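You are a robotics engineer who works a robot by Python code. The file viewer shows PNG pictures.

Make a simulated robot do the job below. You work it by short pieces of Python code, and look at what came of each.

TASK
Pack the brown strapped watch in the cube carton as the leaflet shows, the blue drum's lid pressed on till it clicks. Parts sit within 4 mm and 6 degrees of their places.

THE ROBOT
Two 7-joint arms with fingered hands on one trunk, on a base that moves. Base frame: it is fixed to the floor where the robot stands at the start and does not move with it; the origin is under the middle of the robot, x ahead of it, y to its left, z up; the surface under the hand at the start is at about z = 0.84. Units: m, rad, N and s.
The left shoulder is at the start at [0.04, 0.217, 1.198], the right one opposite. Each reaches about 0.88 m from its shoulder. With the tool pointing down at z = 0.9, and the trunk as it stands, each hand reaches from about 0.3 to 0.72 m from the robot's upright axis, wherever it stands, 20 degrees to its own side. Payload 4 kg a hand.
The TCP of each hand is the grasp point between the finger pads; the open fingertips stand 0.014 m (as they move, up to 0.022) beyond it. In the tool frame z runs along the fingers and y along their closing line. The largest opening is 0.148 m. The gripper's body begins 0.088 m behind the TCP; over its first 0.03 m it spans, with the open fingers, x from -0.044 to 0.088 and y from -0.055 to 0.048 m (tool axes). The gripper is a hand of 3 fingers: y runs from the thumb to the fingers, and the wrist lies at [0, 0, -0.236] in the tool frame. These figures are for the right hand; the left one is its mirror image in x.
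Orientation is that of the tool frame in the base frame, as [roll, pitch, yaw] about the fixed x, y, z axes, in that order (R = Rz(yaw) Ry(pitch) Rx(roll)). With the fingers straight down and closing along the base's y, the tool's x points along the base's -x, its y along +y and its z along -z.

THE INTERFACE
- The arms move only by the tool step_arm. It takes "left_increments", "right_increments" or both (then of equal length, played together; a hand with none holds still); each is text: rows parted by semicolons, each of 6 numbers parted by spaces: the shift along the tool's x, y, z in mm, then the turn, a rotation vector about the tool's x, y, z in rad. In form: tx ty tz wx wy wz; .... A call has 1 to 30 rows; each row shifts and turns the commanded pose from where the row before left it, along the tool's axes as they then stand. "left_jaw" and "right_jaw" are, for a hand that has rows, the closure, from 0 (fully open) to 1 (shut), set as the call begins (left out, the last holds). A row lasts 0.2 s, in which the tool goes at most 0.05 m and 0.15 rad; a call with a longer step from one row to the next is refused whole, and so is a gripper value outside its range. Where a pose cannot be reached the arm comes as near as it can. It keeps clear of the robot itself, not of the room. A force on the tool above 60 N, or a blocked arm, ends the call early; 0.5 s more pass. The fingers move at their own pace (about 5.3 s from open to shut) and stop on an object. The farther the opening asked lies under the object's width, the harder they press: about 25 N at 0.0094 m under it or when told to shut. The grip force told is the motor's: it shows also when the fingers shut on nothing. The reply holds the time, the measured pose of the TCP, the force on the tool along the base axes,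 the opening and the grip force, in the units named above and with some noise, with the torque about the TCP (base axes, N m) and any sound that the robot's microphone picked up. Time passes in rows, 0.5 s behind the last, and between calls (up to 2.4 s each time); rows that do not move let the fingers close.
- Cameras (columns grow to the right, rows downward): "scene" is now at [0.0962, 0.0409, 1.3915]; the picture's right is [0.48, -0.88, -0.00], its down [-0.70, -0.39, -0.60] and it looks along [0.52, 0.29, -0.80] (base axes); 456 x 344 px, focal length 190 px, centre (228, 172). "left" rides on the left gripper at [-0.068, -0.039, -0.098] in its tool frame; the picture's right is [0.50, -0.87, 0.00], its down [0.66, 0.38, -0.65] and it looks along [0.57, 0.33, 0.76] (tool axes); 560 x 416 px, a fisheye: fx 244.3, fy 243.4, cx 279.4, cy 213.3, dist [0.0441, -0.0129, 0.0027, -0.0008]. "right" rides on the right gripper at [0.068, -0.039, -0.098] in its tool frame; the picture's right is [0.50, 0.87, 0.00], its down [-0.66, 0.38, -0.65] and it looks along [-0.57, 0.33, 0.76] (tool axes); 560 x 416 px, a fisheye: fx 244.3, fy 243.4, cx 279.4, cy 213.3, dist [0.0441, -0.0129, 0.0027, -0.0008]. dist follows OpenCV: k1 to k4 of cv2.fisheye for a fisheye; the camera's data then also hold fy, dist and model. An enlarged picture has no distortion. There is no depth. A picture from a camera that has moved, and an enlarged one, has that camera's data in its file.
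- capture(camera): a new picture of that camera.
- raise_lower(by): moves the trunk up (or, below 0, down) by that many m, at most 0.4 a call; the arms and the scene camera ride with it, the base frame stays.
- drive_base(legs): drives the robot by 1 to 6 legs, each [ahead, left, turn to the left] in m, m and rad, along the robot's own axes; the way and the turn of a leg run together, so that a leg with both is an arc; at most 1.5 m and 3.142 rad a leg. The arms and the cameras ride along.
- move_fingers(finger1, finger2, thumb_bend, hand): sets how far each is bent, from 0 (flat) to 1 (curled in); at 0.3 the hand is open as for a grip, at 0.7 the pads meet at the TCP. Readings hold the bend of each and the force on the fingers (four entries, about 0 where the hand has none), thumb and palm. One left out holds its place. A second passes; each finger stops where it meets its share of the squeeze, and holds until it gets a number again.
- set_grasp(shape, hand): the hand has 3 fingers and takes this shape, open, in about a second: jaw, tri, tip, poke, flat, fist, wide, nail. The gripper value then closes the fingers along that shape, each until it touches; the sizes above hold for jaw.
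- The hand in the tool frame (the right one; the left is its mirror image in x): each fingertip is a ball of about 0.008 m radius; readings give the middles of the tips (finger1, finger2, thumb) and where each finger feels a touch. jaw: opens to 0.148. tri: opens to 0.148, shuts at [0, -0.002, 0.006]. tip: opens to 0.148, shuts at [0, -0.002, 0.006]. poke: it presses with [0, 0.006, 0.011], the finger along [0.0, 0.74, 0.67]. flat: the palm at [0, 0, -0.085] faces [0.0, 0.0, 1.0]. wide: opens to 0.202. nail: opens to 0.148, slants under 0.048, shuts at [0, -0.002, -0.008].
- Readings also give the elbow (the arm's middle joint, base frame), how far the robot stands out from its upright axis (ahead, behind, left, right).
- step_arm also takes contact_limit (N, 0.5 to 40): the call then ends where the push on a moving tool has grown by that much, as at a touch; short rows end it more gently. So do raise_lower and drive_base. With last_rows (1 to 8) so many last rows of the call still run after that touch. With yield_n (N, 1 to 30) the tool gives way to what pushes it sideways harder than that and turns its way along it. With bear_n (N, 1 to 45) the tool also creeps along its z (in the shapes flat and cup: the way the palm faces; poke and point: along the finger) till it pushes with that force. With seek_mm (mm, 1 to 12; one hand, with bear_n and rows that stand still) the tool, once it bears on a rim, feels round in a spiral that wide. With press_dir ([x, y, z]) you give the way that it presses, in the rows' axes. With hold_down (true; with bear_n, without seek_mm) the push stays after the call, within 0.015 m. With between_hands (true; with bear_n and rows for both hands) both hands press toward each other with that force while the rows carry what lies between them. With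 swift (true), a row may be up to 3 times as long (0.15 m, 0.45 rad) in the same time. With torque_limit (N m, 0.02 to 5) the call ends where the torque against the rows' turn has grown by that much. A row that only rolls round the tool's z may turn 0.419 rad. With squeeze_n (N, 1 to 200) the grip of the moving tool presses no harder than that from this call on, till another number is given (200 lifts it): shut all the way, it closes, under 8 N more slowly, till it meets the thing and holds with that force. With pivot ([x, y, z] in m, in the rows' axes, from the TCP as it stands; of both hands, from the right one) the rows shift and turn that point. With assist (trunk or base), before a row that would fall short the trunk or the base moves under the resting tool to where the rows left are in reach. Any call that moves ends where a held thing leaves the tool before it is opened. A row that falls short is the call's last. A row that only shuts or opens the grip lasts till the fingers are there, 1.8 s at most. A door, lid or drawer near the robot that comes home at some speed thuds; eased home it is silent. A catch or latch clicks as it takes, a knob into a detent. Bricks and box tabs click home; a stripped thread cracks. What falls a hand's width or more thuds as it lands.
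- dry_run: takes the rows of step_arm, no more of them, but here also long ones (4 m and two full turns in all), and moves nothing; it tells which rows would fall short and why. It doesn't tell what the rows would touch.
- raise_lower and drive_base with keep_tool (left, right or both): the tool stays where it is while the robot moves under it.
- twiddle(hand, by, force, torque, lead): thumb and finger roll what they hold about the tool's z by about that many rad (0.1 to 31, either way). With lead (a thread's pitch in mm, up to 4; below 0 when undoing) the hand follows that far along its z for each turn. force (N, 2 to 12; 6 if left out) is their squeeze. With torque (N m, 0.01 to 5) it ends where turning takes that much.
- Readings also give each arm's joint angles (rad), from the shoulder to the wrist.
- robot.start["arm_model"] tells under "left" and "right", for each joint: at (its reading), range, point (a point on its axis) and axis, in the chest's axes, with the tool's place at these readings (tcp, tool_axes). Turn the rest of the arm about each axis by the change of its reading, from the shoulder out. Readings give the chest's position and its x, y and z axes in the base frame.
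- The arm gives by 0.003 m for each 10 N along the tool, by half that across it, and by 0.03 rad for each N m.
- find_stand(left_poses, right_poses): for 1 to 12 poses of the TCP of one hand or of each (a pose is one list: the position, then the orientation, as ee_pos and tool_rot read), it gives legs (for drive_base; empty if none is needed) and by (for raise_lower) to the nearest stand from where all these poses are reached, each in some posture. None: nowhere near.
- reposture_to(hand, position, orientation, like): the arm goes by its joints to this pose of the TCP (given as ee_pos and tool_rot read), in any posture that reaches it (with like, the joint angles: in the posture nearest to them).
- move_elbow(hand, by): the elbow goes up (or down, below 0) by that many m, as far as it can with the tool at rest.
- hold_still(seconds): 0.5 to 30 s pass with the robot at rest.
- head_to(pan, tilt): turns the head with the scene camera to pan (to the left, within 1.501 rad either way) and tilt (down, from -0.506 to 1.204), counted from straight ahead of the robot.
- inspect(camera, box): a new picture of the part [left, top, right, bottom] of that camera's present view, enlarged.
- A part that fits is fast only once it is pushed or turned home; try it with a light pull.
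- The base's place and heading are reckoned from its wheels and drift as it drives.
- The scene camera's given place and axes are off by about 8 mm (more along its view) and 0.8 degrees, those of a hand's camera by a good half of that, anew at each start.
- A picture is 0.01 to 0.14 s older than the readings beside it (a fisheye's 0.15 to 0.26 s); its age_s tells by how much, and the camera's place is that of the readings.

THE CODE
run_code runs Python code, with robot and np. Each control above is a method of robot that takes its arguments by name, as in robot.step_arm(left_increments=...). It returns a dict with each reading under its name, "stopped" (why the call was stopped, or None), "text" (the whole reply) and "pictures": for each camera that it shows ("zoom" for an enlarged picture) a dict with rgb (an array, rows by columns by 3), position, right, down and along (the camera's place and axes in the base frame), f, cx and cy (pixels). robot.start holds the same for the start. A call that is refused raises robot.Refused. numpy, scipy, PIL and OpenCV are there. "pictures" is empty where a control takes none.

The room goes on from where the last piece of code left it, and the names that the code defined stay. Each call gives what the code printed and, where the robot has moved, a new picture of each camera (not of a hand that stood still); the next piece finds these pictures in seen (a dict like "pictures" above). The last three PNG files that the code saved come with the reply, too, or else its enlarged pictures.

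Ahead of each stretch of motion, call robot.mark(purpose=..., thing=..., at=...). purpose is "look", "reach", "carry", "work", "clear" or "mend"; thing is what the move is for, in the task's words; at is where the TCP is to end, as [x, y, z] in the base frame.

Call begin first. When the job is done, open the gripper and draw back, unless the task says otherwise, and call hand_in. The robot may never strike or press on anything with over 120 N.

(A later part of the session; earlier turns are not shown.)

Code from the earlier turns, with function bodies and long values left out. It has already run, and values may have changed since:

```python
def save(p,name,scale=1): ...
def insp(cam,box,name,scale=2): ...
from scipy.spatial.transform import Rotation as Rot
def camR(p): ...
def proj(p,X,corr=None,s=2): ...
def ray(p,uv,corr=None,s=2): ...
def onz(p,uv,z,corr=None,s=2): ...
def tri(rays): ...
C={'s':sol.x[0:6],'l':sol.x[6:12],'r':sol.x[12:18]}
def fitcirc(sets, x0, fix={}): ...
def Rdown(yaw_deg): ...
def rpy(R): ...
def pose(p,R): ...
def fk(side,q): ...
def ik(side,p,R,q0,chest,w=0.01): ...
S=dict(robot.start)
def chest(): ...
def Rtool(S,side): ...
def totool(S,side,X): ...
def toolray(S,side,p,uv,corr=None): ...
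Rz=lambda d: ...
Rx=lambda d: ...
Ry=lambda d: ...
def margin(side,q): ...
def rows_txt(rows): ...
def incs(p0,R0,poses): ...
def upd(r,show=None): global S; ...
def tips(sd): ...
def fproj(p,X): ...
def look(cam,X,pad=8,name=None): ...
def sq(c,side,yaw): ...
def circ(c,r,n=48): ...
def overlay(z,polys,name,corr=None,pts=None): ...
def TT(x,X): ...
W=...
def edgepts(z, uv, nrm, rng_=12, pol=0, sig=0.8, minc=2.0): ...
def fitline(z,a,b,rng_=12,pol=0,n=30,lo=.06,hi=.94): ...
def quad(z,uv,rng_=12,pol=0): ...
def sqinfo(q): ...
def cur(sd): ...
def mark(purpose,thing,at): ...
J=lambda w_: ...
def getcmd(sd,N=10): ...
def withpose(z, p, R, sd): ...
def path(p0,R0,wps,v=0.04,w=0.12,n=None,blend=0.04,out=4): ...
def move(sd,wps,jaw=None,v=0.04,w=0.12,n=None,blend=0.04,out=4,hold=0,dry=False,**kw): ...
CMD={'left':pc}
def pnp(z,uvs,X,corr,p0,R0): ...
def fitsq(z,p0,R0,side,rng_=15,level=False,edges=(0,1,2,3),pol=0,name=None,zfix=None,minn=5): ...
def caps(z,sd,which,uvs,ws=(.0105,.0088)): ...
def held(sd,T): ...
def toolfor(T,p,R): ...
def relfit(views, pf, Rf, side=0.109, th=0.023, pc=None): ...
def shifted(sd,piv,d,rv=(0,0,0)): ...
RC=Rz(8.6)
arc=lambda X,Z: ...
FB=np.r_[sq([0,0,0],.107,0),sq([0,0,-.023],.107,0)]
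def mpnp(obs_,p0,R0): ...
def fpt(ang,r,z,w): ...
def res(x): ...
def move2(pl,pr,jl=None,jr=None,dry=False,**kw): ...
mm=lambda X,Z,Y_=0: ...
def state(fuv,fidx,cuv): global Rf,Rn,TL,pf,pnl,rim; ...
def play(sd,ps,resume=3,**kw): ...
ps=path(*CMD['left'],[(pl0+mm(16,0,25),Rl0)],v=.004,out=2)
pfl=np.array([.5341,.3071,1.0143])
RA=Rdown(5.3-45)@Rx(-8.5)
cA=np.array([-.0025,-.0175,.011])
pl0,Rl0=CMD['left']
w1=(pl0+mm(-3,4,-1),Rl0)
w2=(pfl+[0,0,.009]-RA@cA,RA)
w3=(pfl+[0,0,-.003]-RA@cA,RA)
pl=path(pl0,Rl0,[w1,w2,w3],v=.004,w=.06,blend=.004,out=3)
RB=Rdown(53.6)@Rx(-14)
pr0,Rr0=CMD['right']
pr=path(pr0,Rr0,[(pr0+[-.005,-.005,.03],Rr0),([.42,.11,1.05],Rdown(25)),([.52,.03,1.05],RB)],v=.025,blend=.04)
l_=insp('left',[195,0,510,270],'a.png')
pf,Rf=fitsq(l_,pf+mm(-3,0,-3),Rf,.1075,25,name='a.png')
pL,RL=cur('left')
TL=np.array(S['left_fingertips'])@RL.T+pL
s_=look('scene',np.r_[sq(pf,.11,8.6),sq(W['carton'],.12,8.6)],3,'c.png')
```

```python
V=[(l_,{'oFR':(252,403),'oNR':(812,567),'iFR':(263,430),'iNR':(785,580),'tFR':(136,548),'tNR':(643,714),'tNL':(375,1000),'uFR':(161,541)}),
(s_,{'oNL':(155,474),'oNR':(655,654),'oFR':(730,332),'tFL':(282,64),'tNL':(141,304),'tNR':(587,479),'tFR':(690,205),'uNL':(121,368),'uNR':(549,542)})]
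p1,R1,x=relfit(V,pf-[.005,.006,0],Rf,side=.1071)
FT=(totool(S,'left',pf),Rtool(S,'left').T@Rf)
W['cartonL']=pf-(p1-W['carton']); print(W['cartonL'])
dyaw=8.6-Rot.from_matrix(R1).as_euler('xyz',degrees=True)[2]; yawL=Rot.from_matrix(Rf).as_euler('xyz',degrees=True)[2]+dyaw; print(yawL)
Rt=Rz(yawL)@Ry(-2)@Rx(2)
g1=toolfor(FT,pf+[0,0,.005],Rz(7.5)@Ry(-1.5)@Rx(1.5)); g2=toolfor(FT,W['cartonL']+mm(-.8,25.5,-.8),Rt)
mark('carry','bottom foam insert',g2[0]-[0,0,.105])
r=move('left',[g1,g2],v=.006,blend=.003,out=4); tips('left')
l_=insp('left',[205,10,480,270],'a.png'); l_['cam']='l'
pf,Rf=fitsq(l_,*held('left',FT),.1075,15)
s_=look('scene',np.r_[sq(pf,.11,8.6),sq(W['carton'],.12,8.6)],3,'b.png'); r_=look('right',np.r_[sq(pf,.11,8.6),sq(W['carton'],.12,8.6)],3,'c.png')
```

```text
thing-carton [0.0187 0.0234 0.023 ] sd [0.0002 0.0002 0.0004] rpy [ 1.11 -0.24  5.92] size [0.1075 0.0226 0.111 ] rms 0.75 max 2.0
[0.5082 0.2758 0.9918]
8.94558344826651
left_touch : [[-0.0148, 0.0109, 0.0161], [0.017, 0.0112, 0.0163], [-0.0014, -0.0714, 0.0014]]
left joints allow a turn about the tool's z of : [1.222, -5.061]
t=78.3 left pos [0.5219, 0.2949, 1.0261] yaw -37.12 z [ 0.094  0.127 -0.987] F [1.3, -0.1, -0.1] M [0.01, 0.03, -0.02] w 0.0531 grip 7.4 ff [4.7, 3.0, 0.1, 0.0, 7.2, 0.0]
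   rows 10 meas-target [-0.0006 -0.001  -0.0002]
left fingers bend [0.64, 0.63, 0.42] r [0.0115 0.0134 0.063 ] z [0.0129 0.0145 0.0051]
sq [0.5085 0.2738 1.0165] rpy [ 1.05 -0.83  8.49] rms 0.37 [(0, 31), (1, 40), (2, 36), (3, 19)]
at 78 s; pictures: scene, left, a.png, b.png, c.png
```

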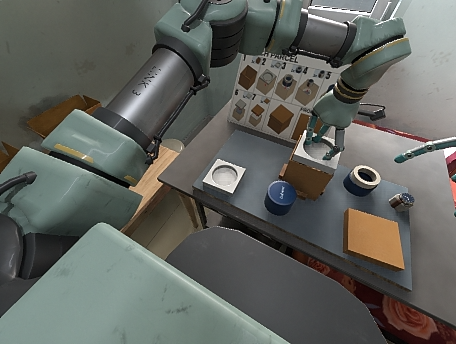

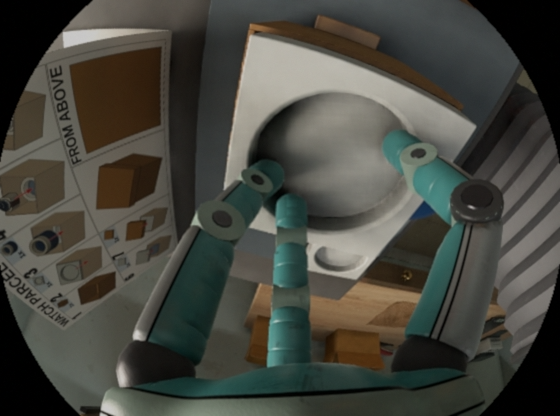

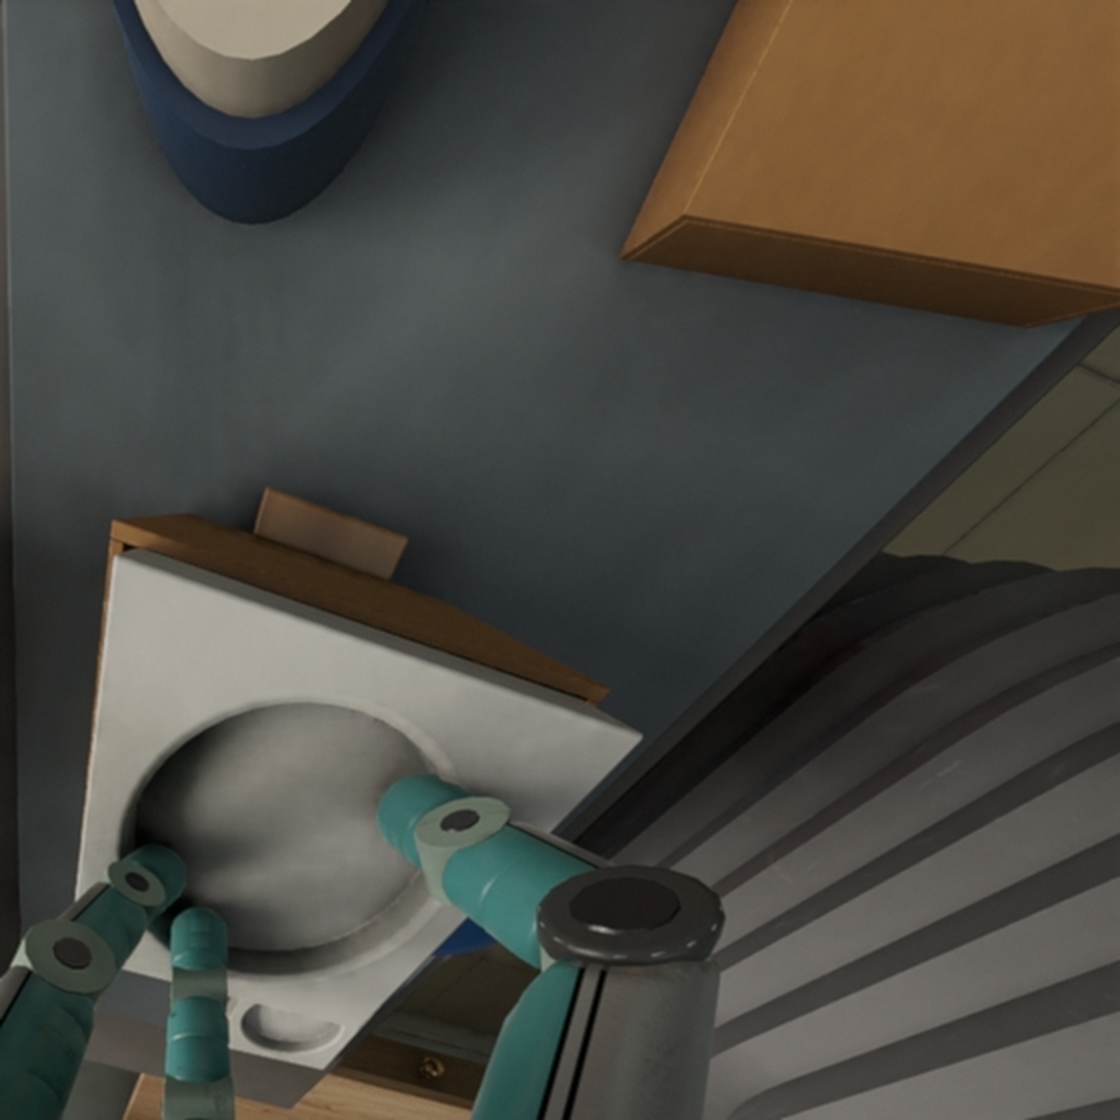

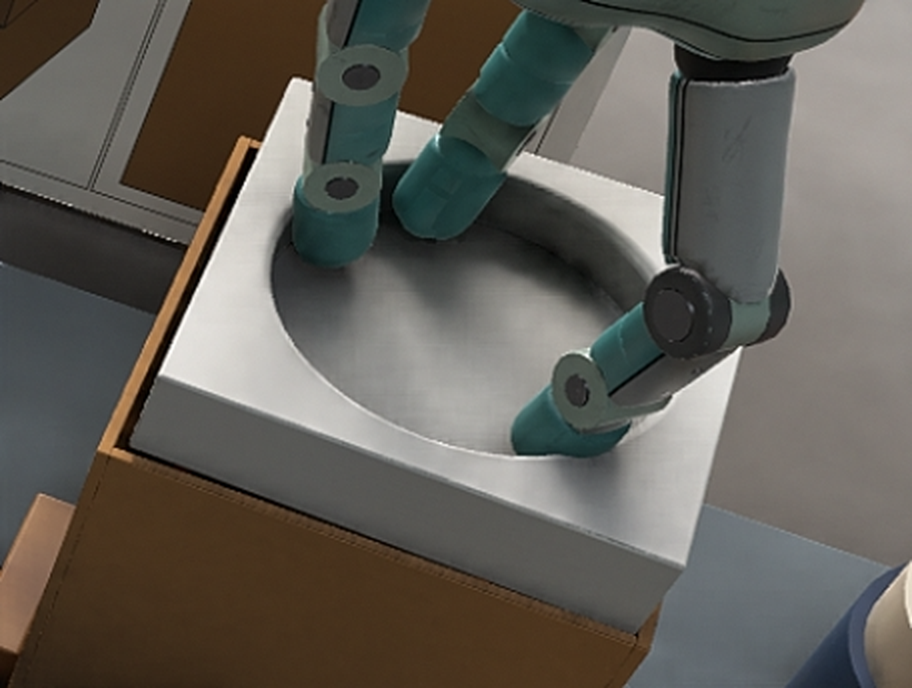

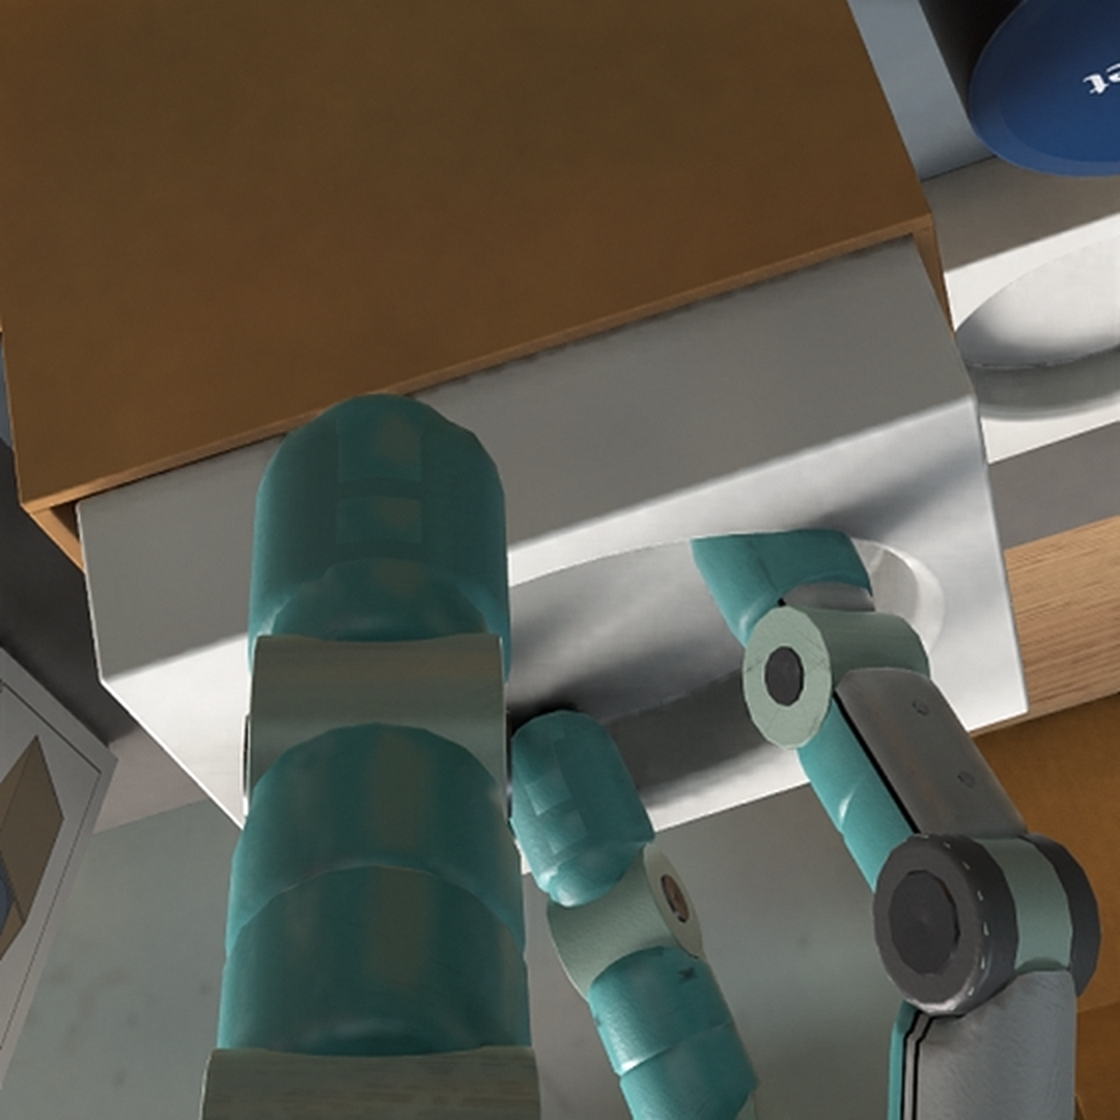

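```python
V=[(l_,{'oFR':(112,520),'oNR':(611,691),'iFR':(123,543),'tFR':(116,554),'tNR':(643,737),'uFR':(138,548)}),
(s_,{'oNL':(96,451),'oNR':(648,651),'oFL':(239,136),'iNL':(114,446),'iFL':(248,147),'tFL':(292,77),'tNL':(158,376),'tNR':(686,569),'uNL':(130,447),'uNR':(635,635)}),
(r_,{'oNR':(929,212),'oFR':(22,502),'tNR':(976,396),'tFR':(103,683),'tNL':(1028,712),'uNR':(911,235),'uFR':(76,500)})]
p1,R1,x=relfit(V,pf-[.003,.003,0],Rf,side=.1071)
print((sq([0,0,-x[7]],x[6],0)@R1.T+p1-W['carton'])@RC, x[8]/2)
```

```text
thing-carton [-0.0013 -0.0021  0.024 ] sd [0.0001 0.0001 0.0002] rpy [ 0.78 -0.56  8.29] size [0.1073 0.0228 0.1106] rms 0.84 max 2.4
[[-0.0547  0.0524  0.0014]
 [-0.0553 -0.0549 -0.0001]
 [ 0.052  -0.0555  0.001 ]
 [ 0.0526  0.0518  0.0024]] 0.0553062026198256
at 78 s; pictures: none, as the robot has not moved
```

```python
pIdeal=cur('left')[0]-np.r_[(p1-W['carton'])[:2],0]*[.85,.85,0]; print('ideal',pIdeal)
pc_,Rc=CMD['left']; Rc=Rz(.3)@Rc
r=move('left',[(pc_+[.0004,.0009,-.0003],Rc)],v=.001,out=1); e=cur('left')[0]-pIdeal; print(e)
if np.abs(e[:2]).max()<.0012:
    r=move('left',[(pc_+[.0002,.0008,-.005],Rc)],v=.0012,out=1,contact_limit=3); tips('left'); print(cur('left')[0]-pIdeal)
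l_=insp('left',[205,10,480,270],'a.png'); l_['cam']='l'
pf,Rf=fitsq(l_,*held('left',FT),.1075,15)
s_=look('scene',np.r_[sq(pf,.11,8.6),sq(W['carton'],.12,8.6)],3,'b.png'); r_=look('right',np.r_[sq(pf,.11,8.6),sq(W['carton'],.12,8.6)],3,'c.png')
```

```text
ideal [0.523  0.2967 1.0261]
left_touch : [[-0.015, 0.0115, 0.0166], [0.0172, 0.0108, 0.016], [0.0005, -0.0711, 0.0017]]
left joints allow a turn about the tool's z of : [1.222, -5.061]
t=79.1 left pos [0.523, 0.2954, 1.0241] yaw -36.84 z [ 0.094  0.128 -0.987] F [-0.7, 0.3, -0.3] M [0.0, 0.04, 0.02] w 0.0531 grip 7.7 ff [4.7, 2.9, 0.0, 0.0, 7.2, 0.0]
   rows 3 meas-target [ 0.0001 -0.0014 -0.0019]
[-0.     -0.0013 -0.002 ]
sq [0.5094 0.2742 1.0163] rpy [ 1.08 -0.78  8.98] rms 0.36 [(0, 31), (1, 40), (2, 36), (3, 21)]
at 79 s; pictures: scene, a.png, b.png, c.png
```

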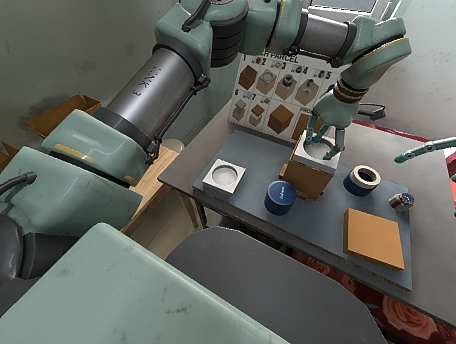

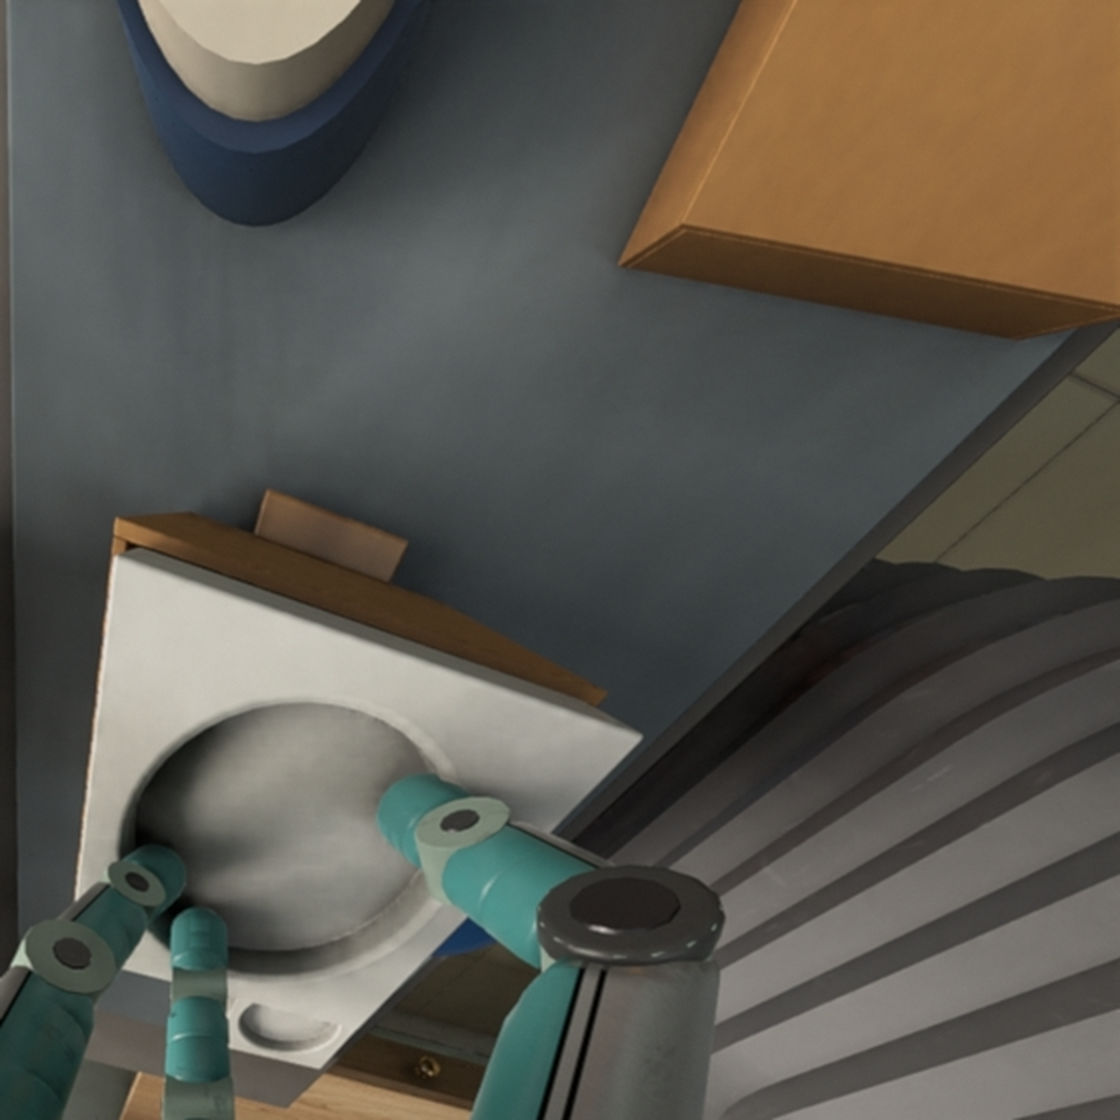

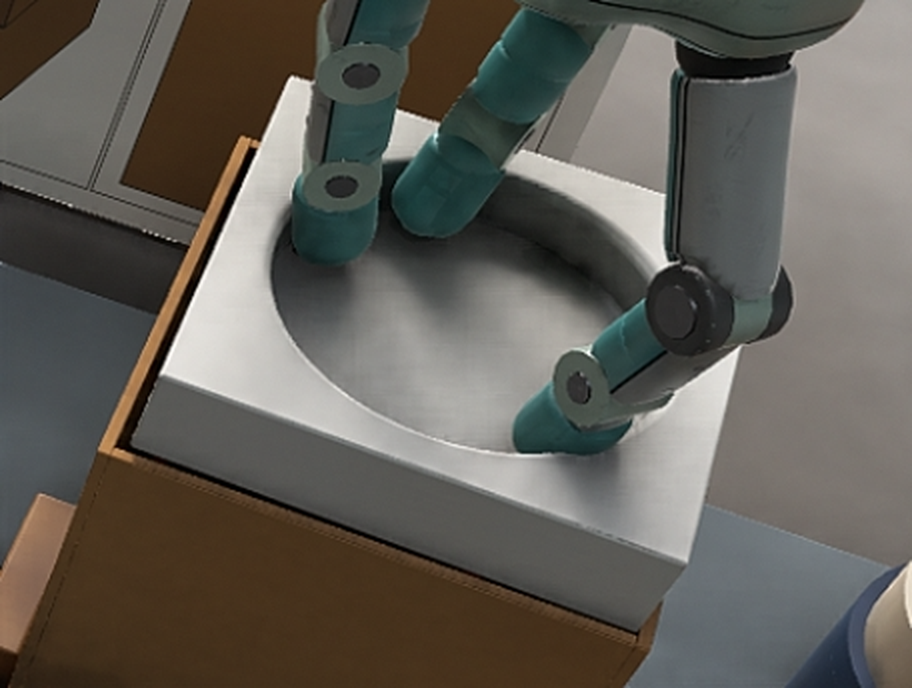

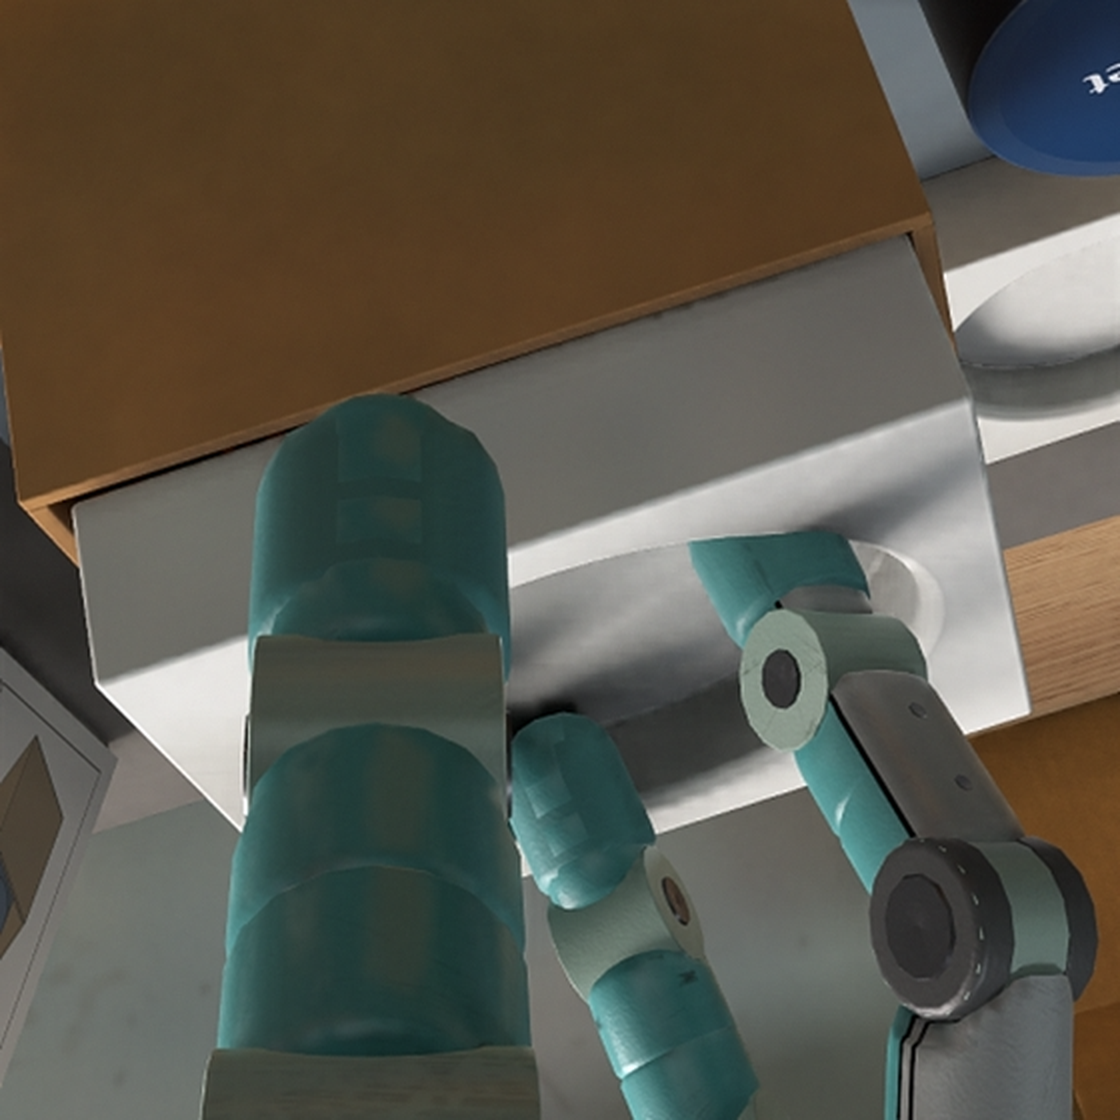

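```python
def camoff(sd):
    z=robot.start['pictures'][sd]; R=Rtool(robot.start,sd); return (z['position']-robot.start[sd+'_ee_pos'])@R, R.T@camR(z)
CO={sd:camoff(sd) for sd in ('left','right')}
def sync(sd):
    z=robot.capture(camera=sd)['pictures'][sd]; R=camR(z)@CO[sd][1].T; p=z['position']-R@CO[sd][0]
    S[sd+'_ee_pos']=[round(float(v),5) for v in p]; S[sd+'_tool_rot']=rpy(R); return p,R
print(sync('left')[0]-pIdeal)
pc_,Rc=CMD['left']
r=move('left',[(pc_+[0,.0011,0],Rc),(pc_+[0,.0009,-.0012],Rc)],v=.0008,out=1,blend=.0005); e=sync('left')[0]-pIdeal; print(e)
if np.abs(e[:2]).max()<.0011:
    r=move('left',[(pc_+[-.0002,.0006,-.0055],Rc)],v=.0012,out=1,contact_limit=3); tips('left'); print(sync('left')[0]-pIdeal)
l_=insp('left',[205,10,480,270],'a.png'); l_['cam']='l'
pf,Rf=fitsq(l_,*held('left',FT),.1075,15)
s_=look('scene',np.r_[sq(pf,.11,8.6),sq(W['carton'],.12,8.6)],3,'b.png'); r_=look('right',np.r_[sq(pf,.11,8.6),sq(W['carton'],.12,8.6)],3,'c.png')
```

```text
[ 0.0026 -0.0004 -0.0001]
left_touch : [[-0.0145, 0.0114, 0.0162], [0.0172, 0.0111, 0.0157], [0.0, -0.0716, 0.0021]]
left joints allow a turn about the tool's z of : [1.222, -5.061]
t=80.2 left pos [0.5249, 0.2954, 1.0247] yaw -36.61 z [ 0.094  0.13  -0.987] F [0.9, -0.2, -0.8] M [-0.01, 0.01, -0.04] w 0.0531 grip 7.4 ff [4.7, 2.9, 0.1, 0.0, 7.2, 0.0]
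   rows 5 meas-target [ 0.002  -0.0023 -0.0001]
[ 0.0027  0.0003 -0.0012]
sq [0.5083 0.2744 1.0177] rpy [ 1.34 -4.76  8.51] rms 0.61 [(0, 30), (1, 40), (2, 33), (3, 15)]
at 80 s; pictures: scene, a.png, b.png, c.png
```

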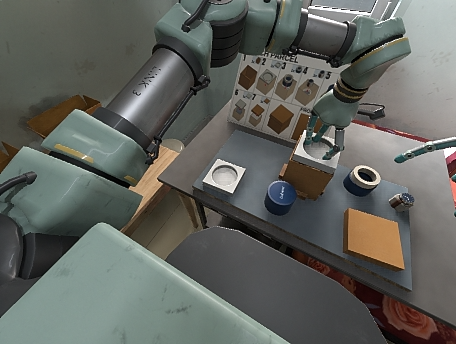

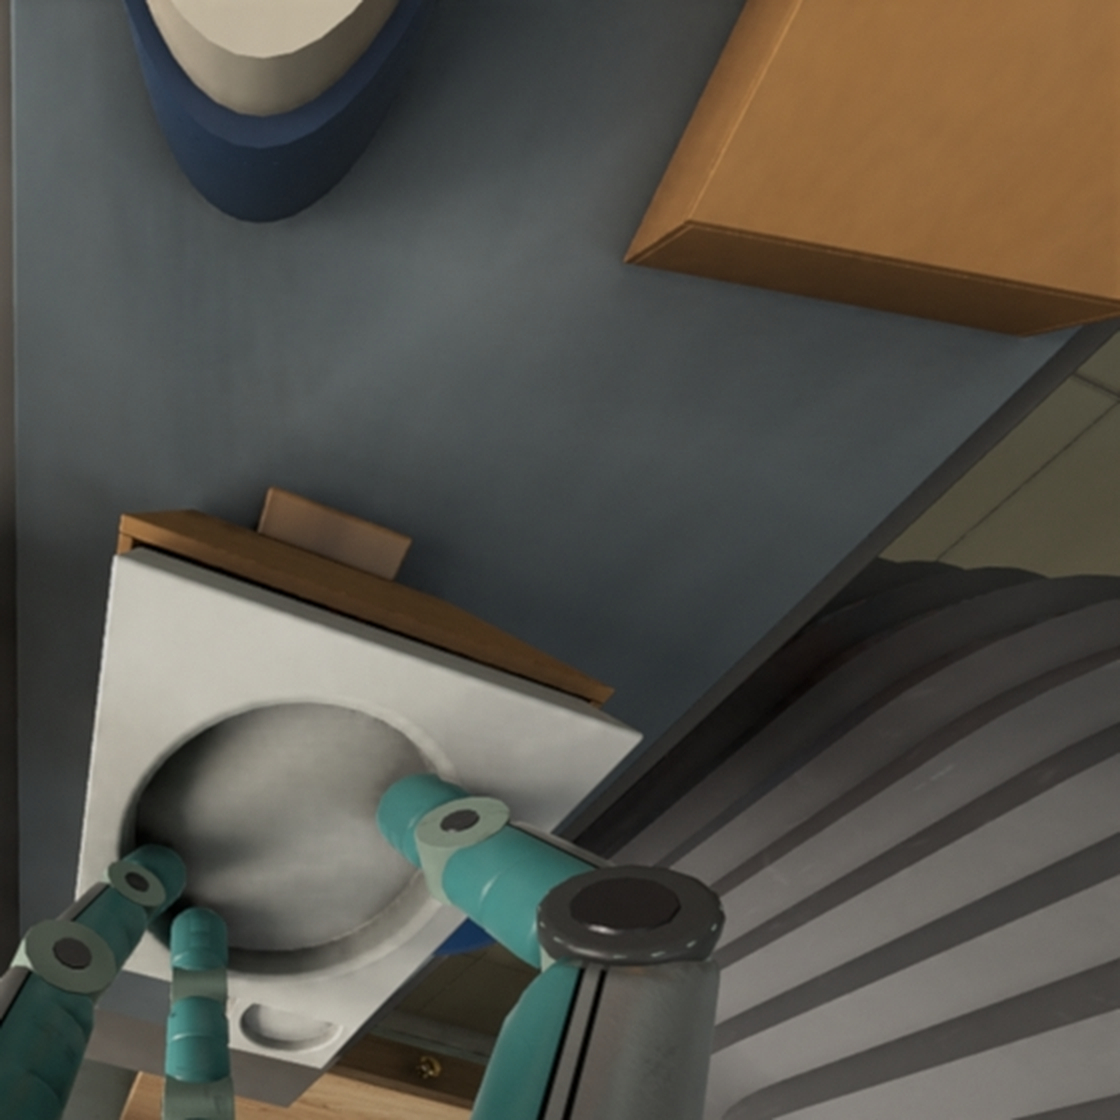

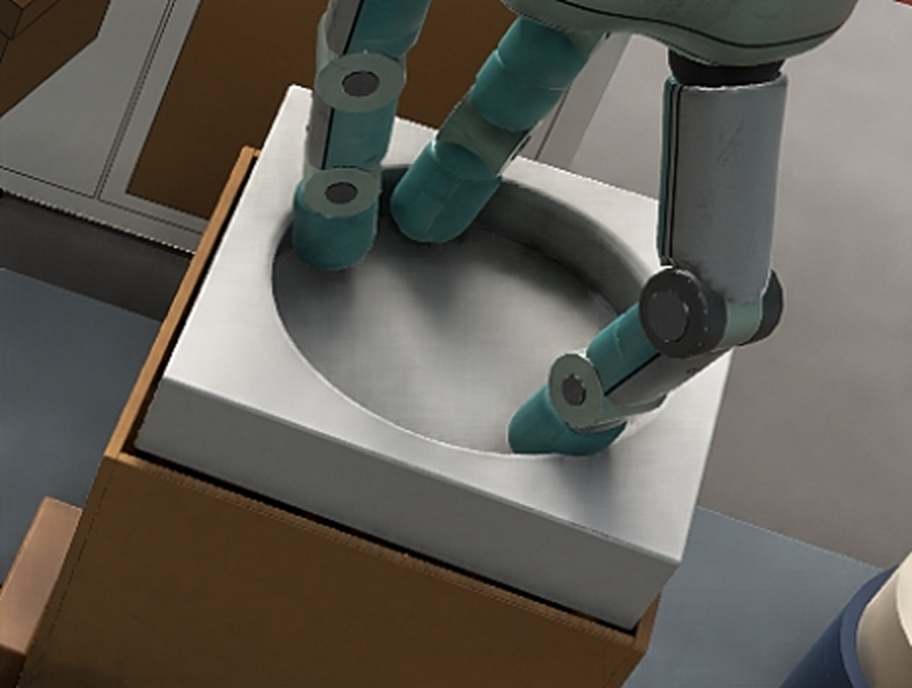

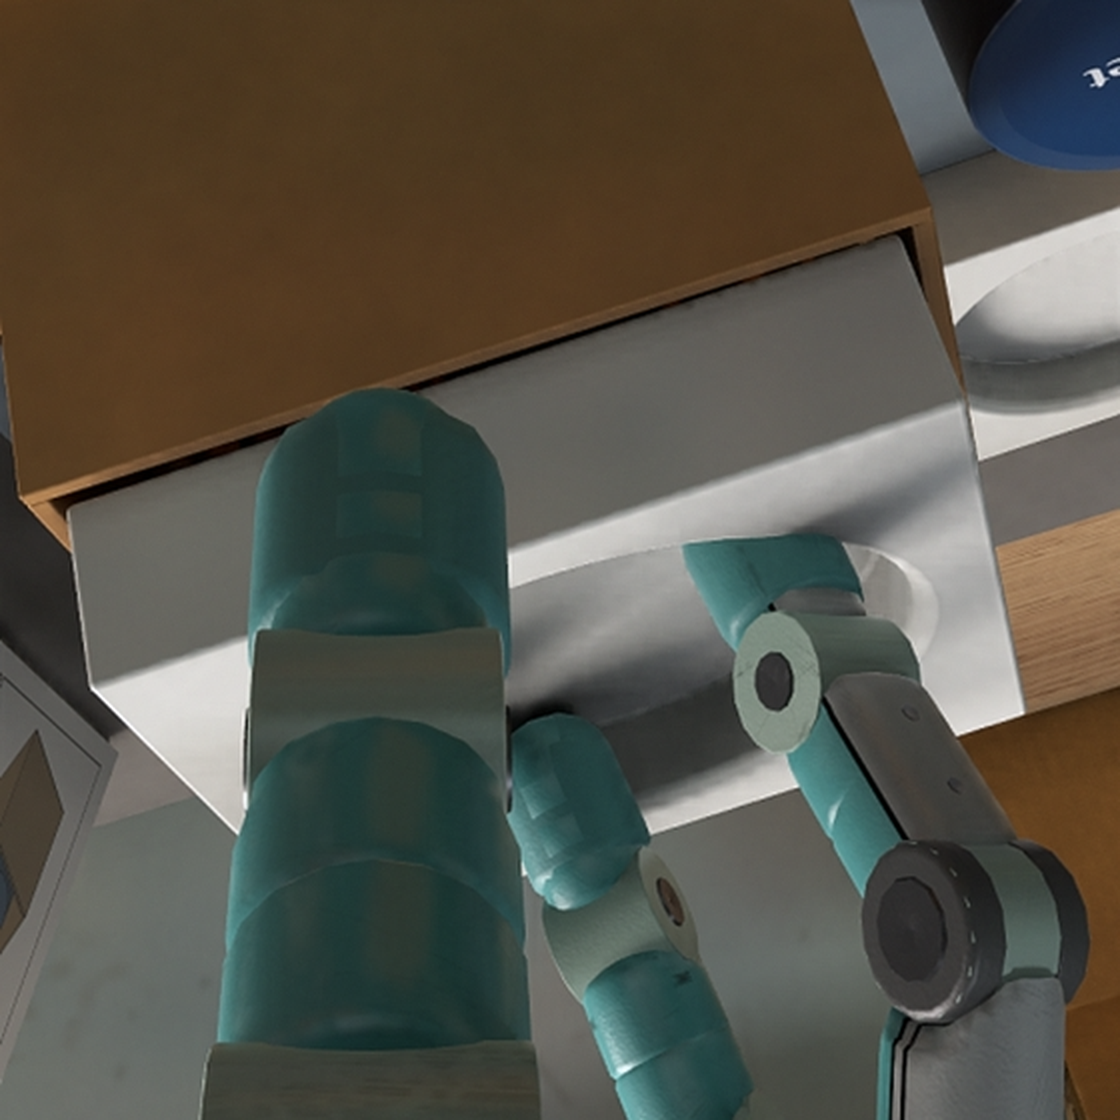

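```python
CO={sd:(np.array([sg*.068,-.039,-.098]),CO[sd][1]) for sd,sg in (('left',-1),('right',1))}
pcam=sync('left')[0]; print(pcam); CMD['left']=getcmd('left')
V=[(l_,{'oFR':(121,514),'oNR':(614,690),'iFR':(133,538),'tFR':(115,555),'tNR':(643,737),'uFR':(137,548)}),
(s_,{'oNL':(104,456),'oNR':(645,652),'oFL':(244,146),'iNL':(122,451),'iFL':(253,157),'tFL':(291,84),'tNL':(161,376),'tNR':(679,566),'uNL':(134,445),'uNR':(629,630)}),
(r_,{'oNR':(929,207),'oFR':(22,497),'tNR':(966,400),'tFR':(90,686),'tNL':(1023,712),'uNR':(899,236),'uFR':(66,506)})]
p1,R1,x=relfit(V,p1,R1,side=.1072)
print((sq([0,0,-x[7]],x[6],0)@R1.T+p1-W['carton'])@RC, x[8]/2)
```

```text
[0.5247 0.295  1.0235]
cmd left [0.5237 0.2969 1.0237] fit 0.0007 meas-cmd [ 0.001  -0.0018 -0.0002] [ 0.0014  0.0058 -0.0023]
thing-carton [-0.0002 -0.0007  0.0243] sd [0.0001 0.0001 0.0002] rpy [ 0.91 -0.45  8.65] size [0.1078 0.0228 0.1106] rms 0.51 max 1.2
[[-0.0541  0.0536  0.0019]
 [-0.0539 -0.0543  0.0002]
 [ 0.0539 -0.0542  0.0011]
 [ 0.0538  0.0537  0.0028]] 0.05527953328982369
at 80 s; pictures: scene
```

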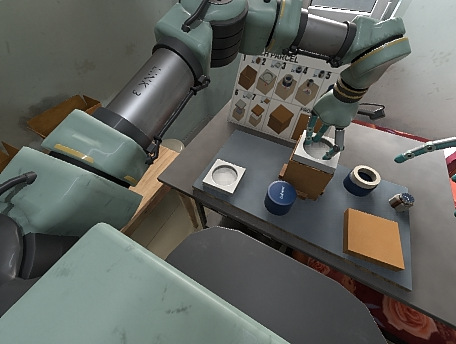

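```python
pc_,Rc=CMD['left']
r=move('left',[(pc_+[-.0003,0,-.005],Rc)],v=.0009,out=1,contact_limit=3); tips('left'); print(sync('left')[0]-pcam)
l_=insp('left',[205,10,480,270],'a.png'); l_['cam']='l'
s_=look('scene',np.r_[sq(pf,.11,8.6),sq(W['carton'],.12,8.6)],3,'b.png'); r_=look('right',np.r_[sq(pf,.11,8.6),sq(W['carton'],.12,8.6)],3,'c.png')
```

```text
left_touch : [[-0.0153, 0.0106, 0.0155], [0.0171, 0.0107, 0.0157], [0.0002, -0.0705, 0.0018]]
left joints allow a turn about the tool's z of : [1.222, -5.061]
t=82.2 left pos [0.5238, 0.2965, 1.0178] yaw -36.72 z [ 0.093  0.128 -0.987] F [0.6, 0.8, 0.4] M [0.04, -0.02, 0.01] w 0.0531 grip 7.7 ff [4.7, 3.0, 0.0, 0.0, 7.1, 0.1]
   rows 8 meas-target [ 0.0004 -0.0004 -0.0009]
left fingers bend [0.64, 0.63, 0.42] r [0.0115 0.0134 0.063 ] z [0.0129 0.0145 0.0051]
[-0.0001  0.0005 -0.0048]
at 82 s; pictures: scene, left, a.png, b.png, c.png
```

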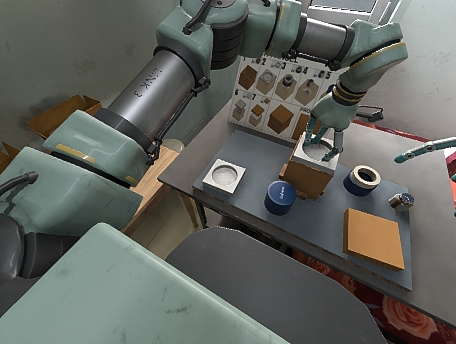

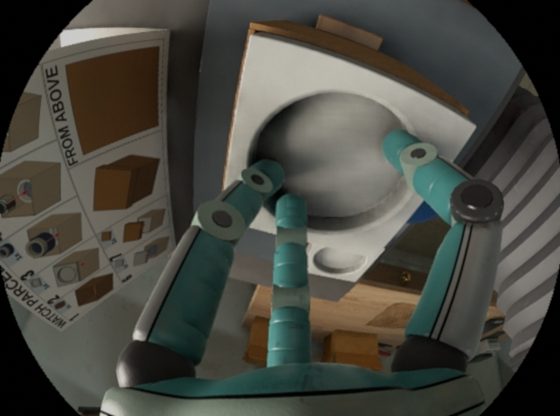

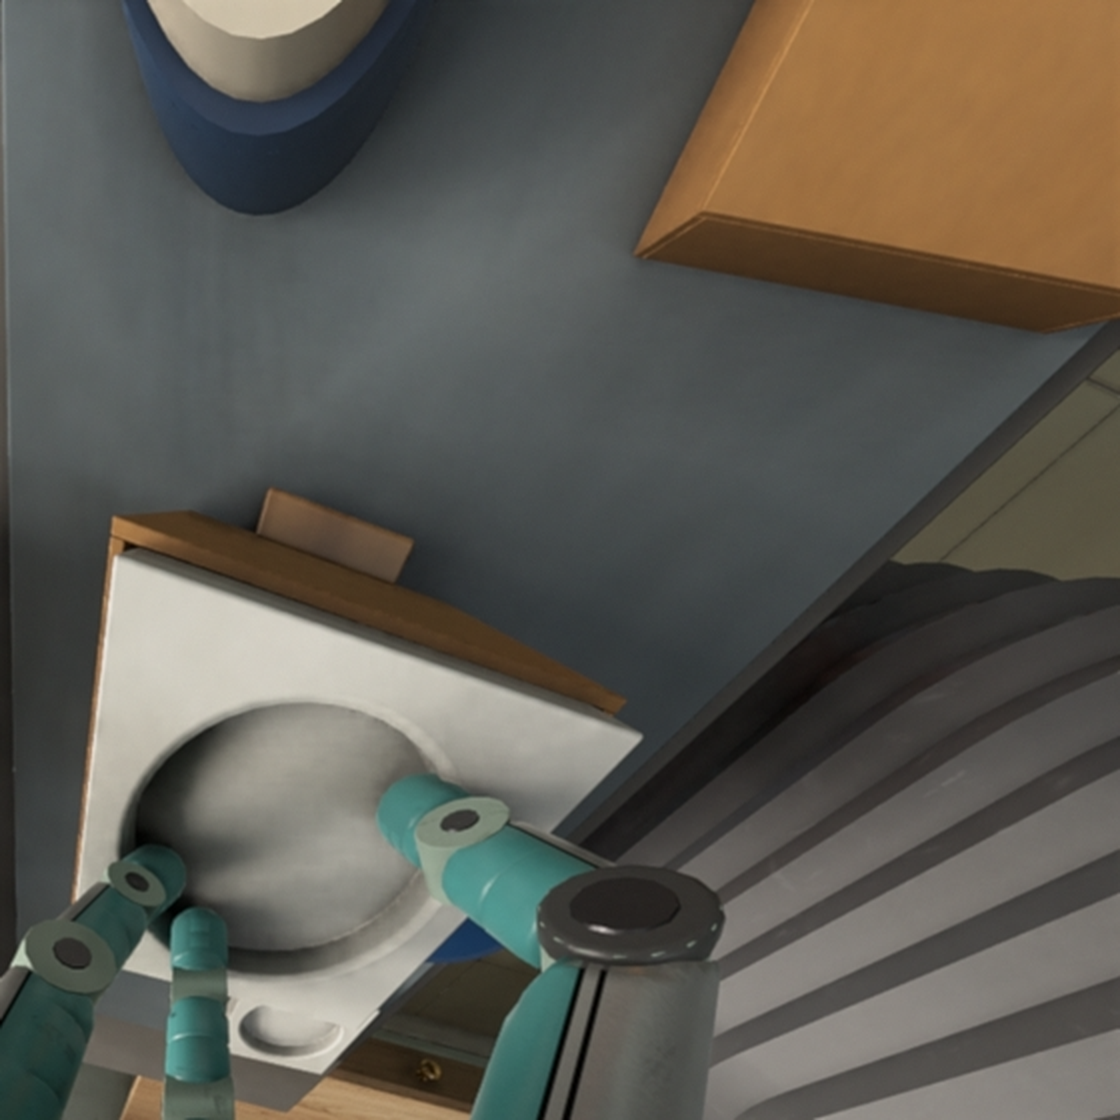

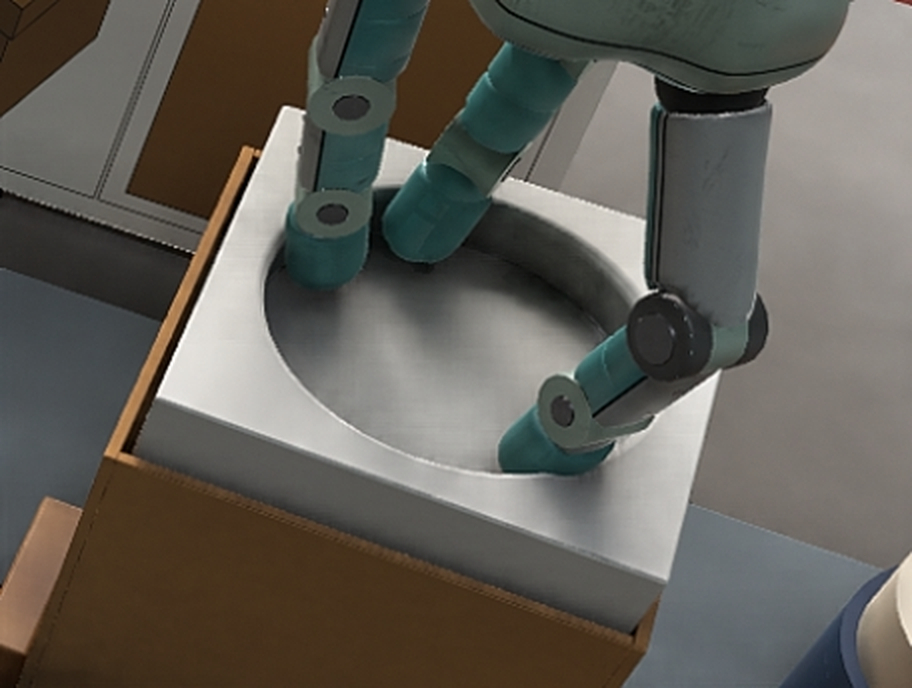

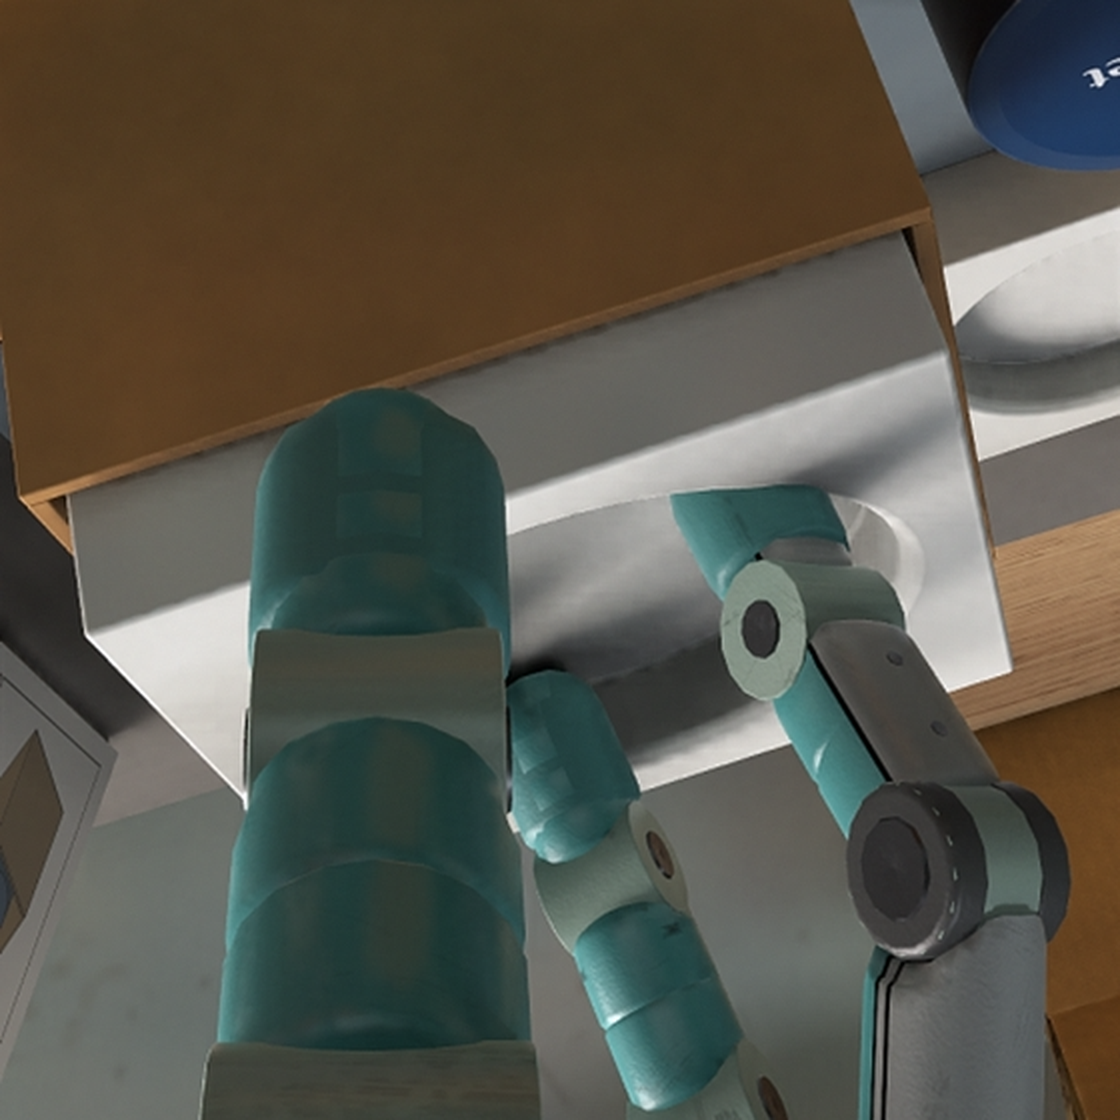

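```python
pL,RL=cur('left')
pf,Rf=fitsq(l_,*pnp(l_,[(643,737),(115,555),(137,548)],FB[[1,2,6]],C['l'],pf,RC)[:1],RC,.1075,12)
FT=(totool(S,'left',pf),RL.T@Rf); print('foam in tool',FT[0])
cp=caps(l_,'left','t',[(625,900),(460,819)]); print(cp)
Dl=RC@Rx(-1.3)@Ry(1.0)@RC.T
for nm,X in (('thumb PIP',fpt(-90,*cp[0],0)),('f1 hub',fpt(150,.036,-.08,0)),('f2 hub',fpt(30,.036,-.08,0)),('cam low',np.array([-.07,-.05,-.088]))):
    print(nm,(RL@X+pL-pf)@RC,(Dl@(RL@X+pL-pf))@RC)
```

```text
sq [0.5093 0.2753 1.0104] rpy [ 1.12 -0.85  8.93] rms 0.38 [(0, 29), (1, 40), (2, 36), (3, 19)]
foam in tool [ 0.0002 -0.0264  0.0042]
[[ 0.0686 -0.0512]
 [ 0.0636 -0.0178]]
thumb PIP [-0.0355 -0.0359  0.048 ] [-0.0347 -0.0347  0.0494]
f1 hub [ 0.0441 -0.0012  0.09  ] [0.0457 0.0009 0.0892]
f2 hub [0.0002 0.0431 0.0903] [0.0018 0.0452 0.0893]
cam low [ 0.0228 -0.0769  0.0869] [ 0.0243 -0.0749  0.0882]
at 82 s; pictures: none, as the robot has not moved
```

```python
pc_,Rc=CMD['left']
mark('carry','bottom foam insert',pc_-[0,0,.099])
r=move('left',[(pc_+[-.0004,-.0002,-.099],Rc)],v=.0045,out=3,contact_limit=4); tips('left'); print(sync('left')[0]-pcam)
p0,R0=cur('left'); box=np.r_[sq(W['carton'],.13,8.6),[p0+R0@[-.09,-.06,-.13]]]
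s_=look('scene',box,4,'b.png'); r_=look('right',box,4,'c.png')
```

```text
left_touch : [[-0.0155, 0.0111, 0.0161], [0.0167, 0.0109, 0.016], [-0.0008, -0.0713, 0.0021]]
left joints allow a turn about the tool's z of : [1.396, -5.061]
t=87.4 left pos [0.5238, 0.2962, 0.9193] yaw -36.56 z [ 0.091  0.128 -0.988] F [0.0, -0.2, 0.3] M [0.03, 0.01, 0.0] w 0.0532 grip 7.9 ff [4.7, 3.1, 0.0, 0.0, 7.1, 0.0]
   rows 25 meas-target [ 0.0008 -0.0005 -0.0004]
left fingers bend [0.64, 0.63, 0.42] r [0.0115 0.0134 0.063 ] z [0.0129 0.0145 0.0051]
[-0.0013 -0.0008 -0.1039]
at 87 s; pictures: scene, left, b.png, c.png
```

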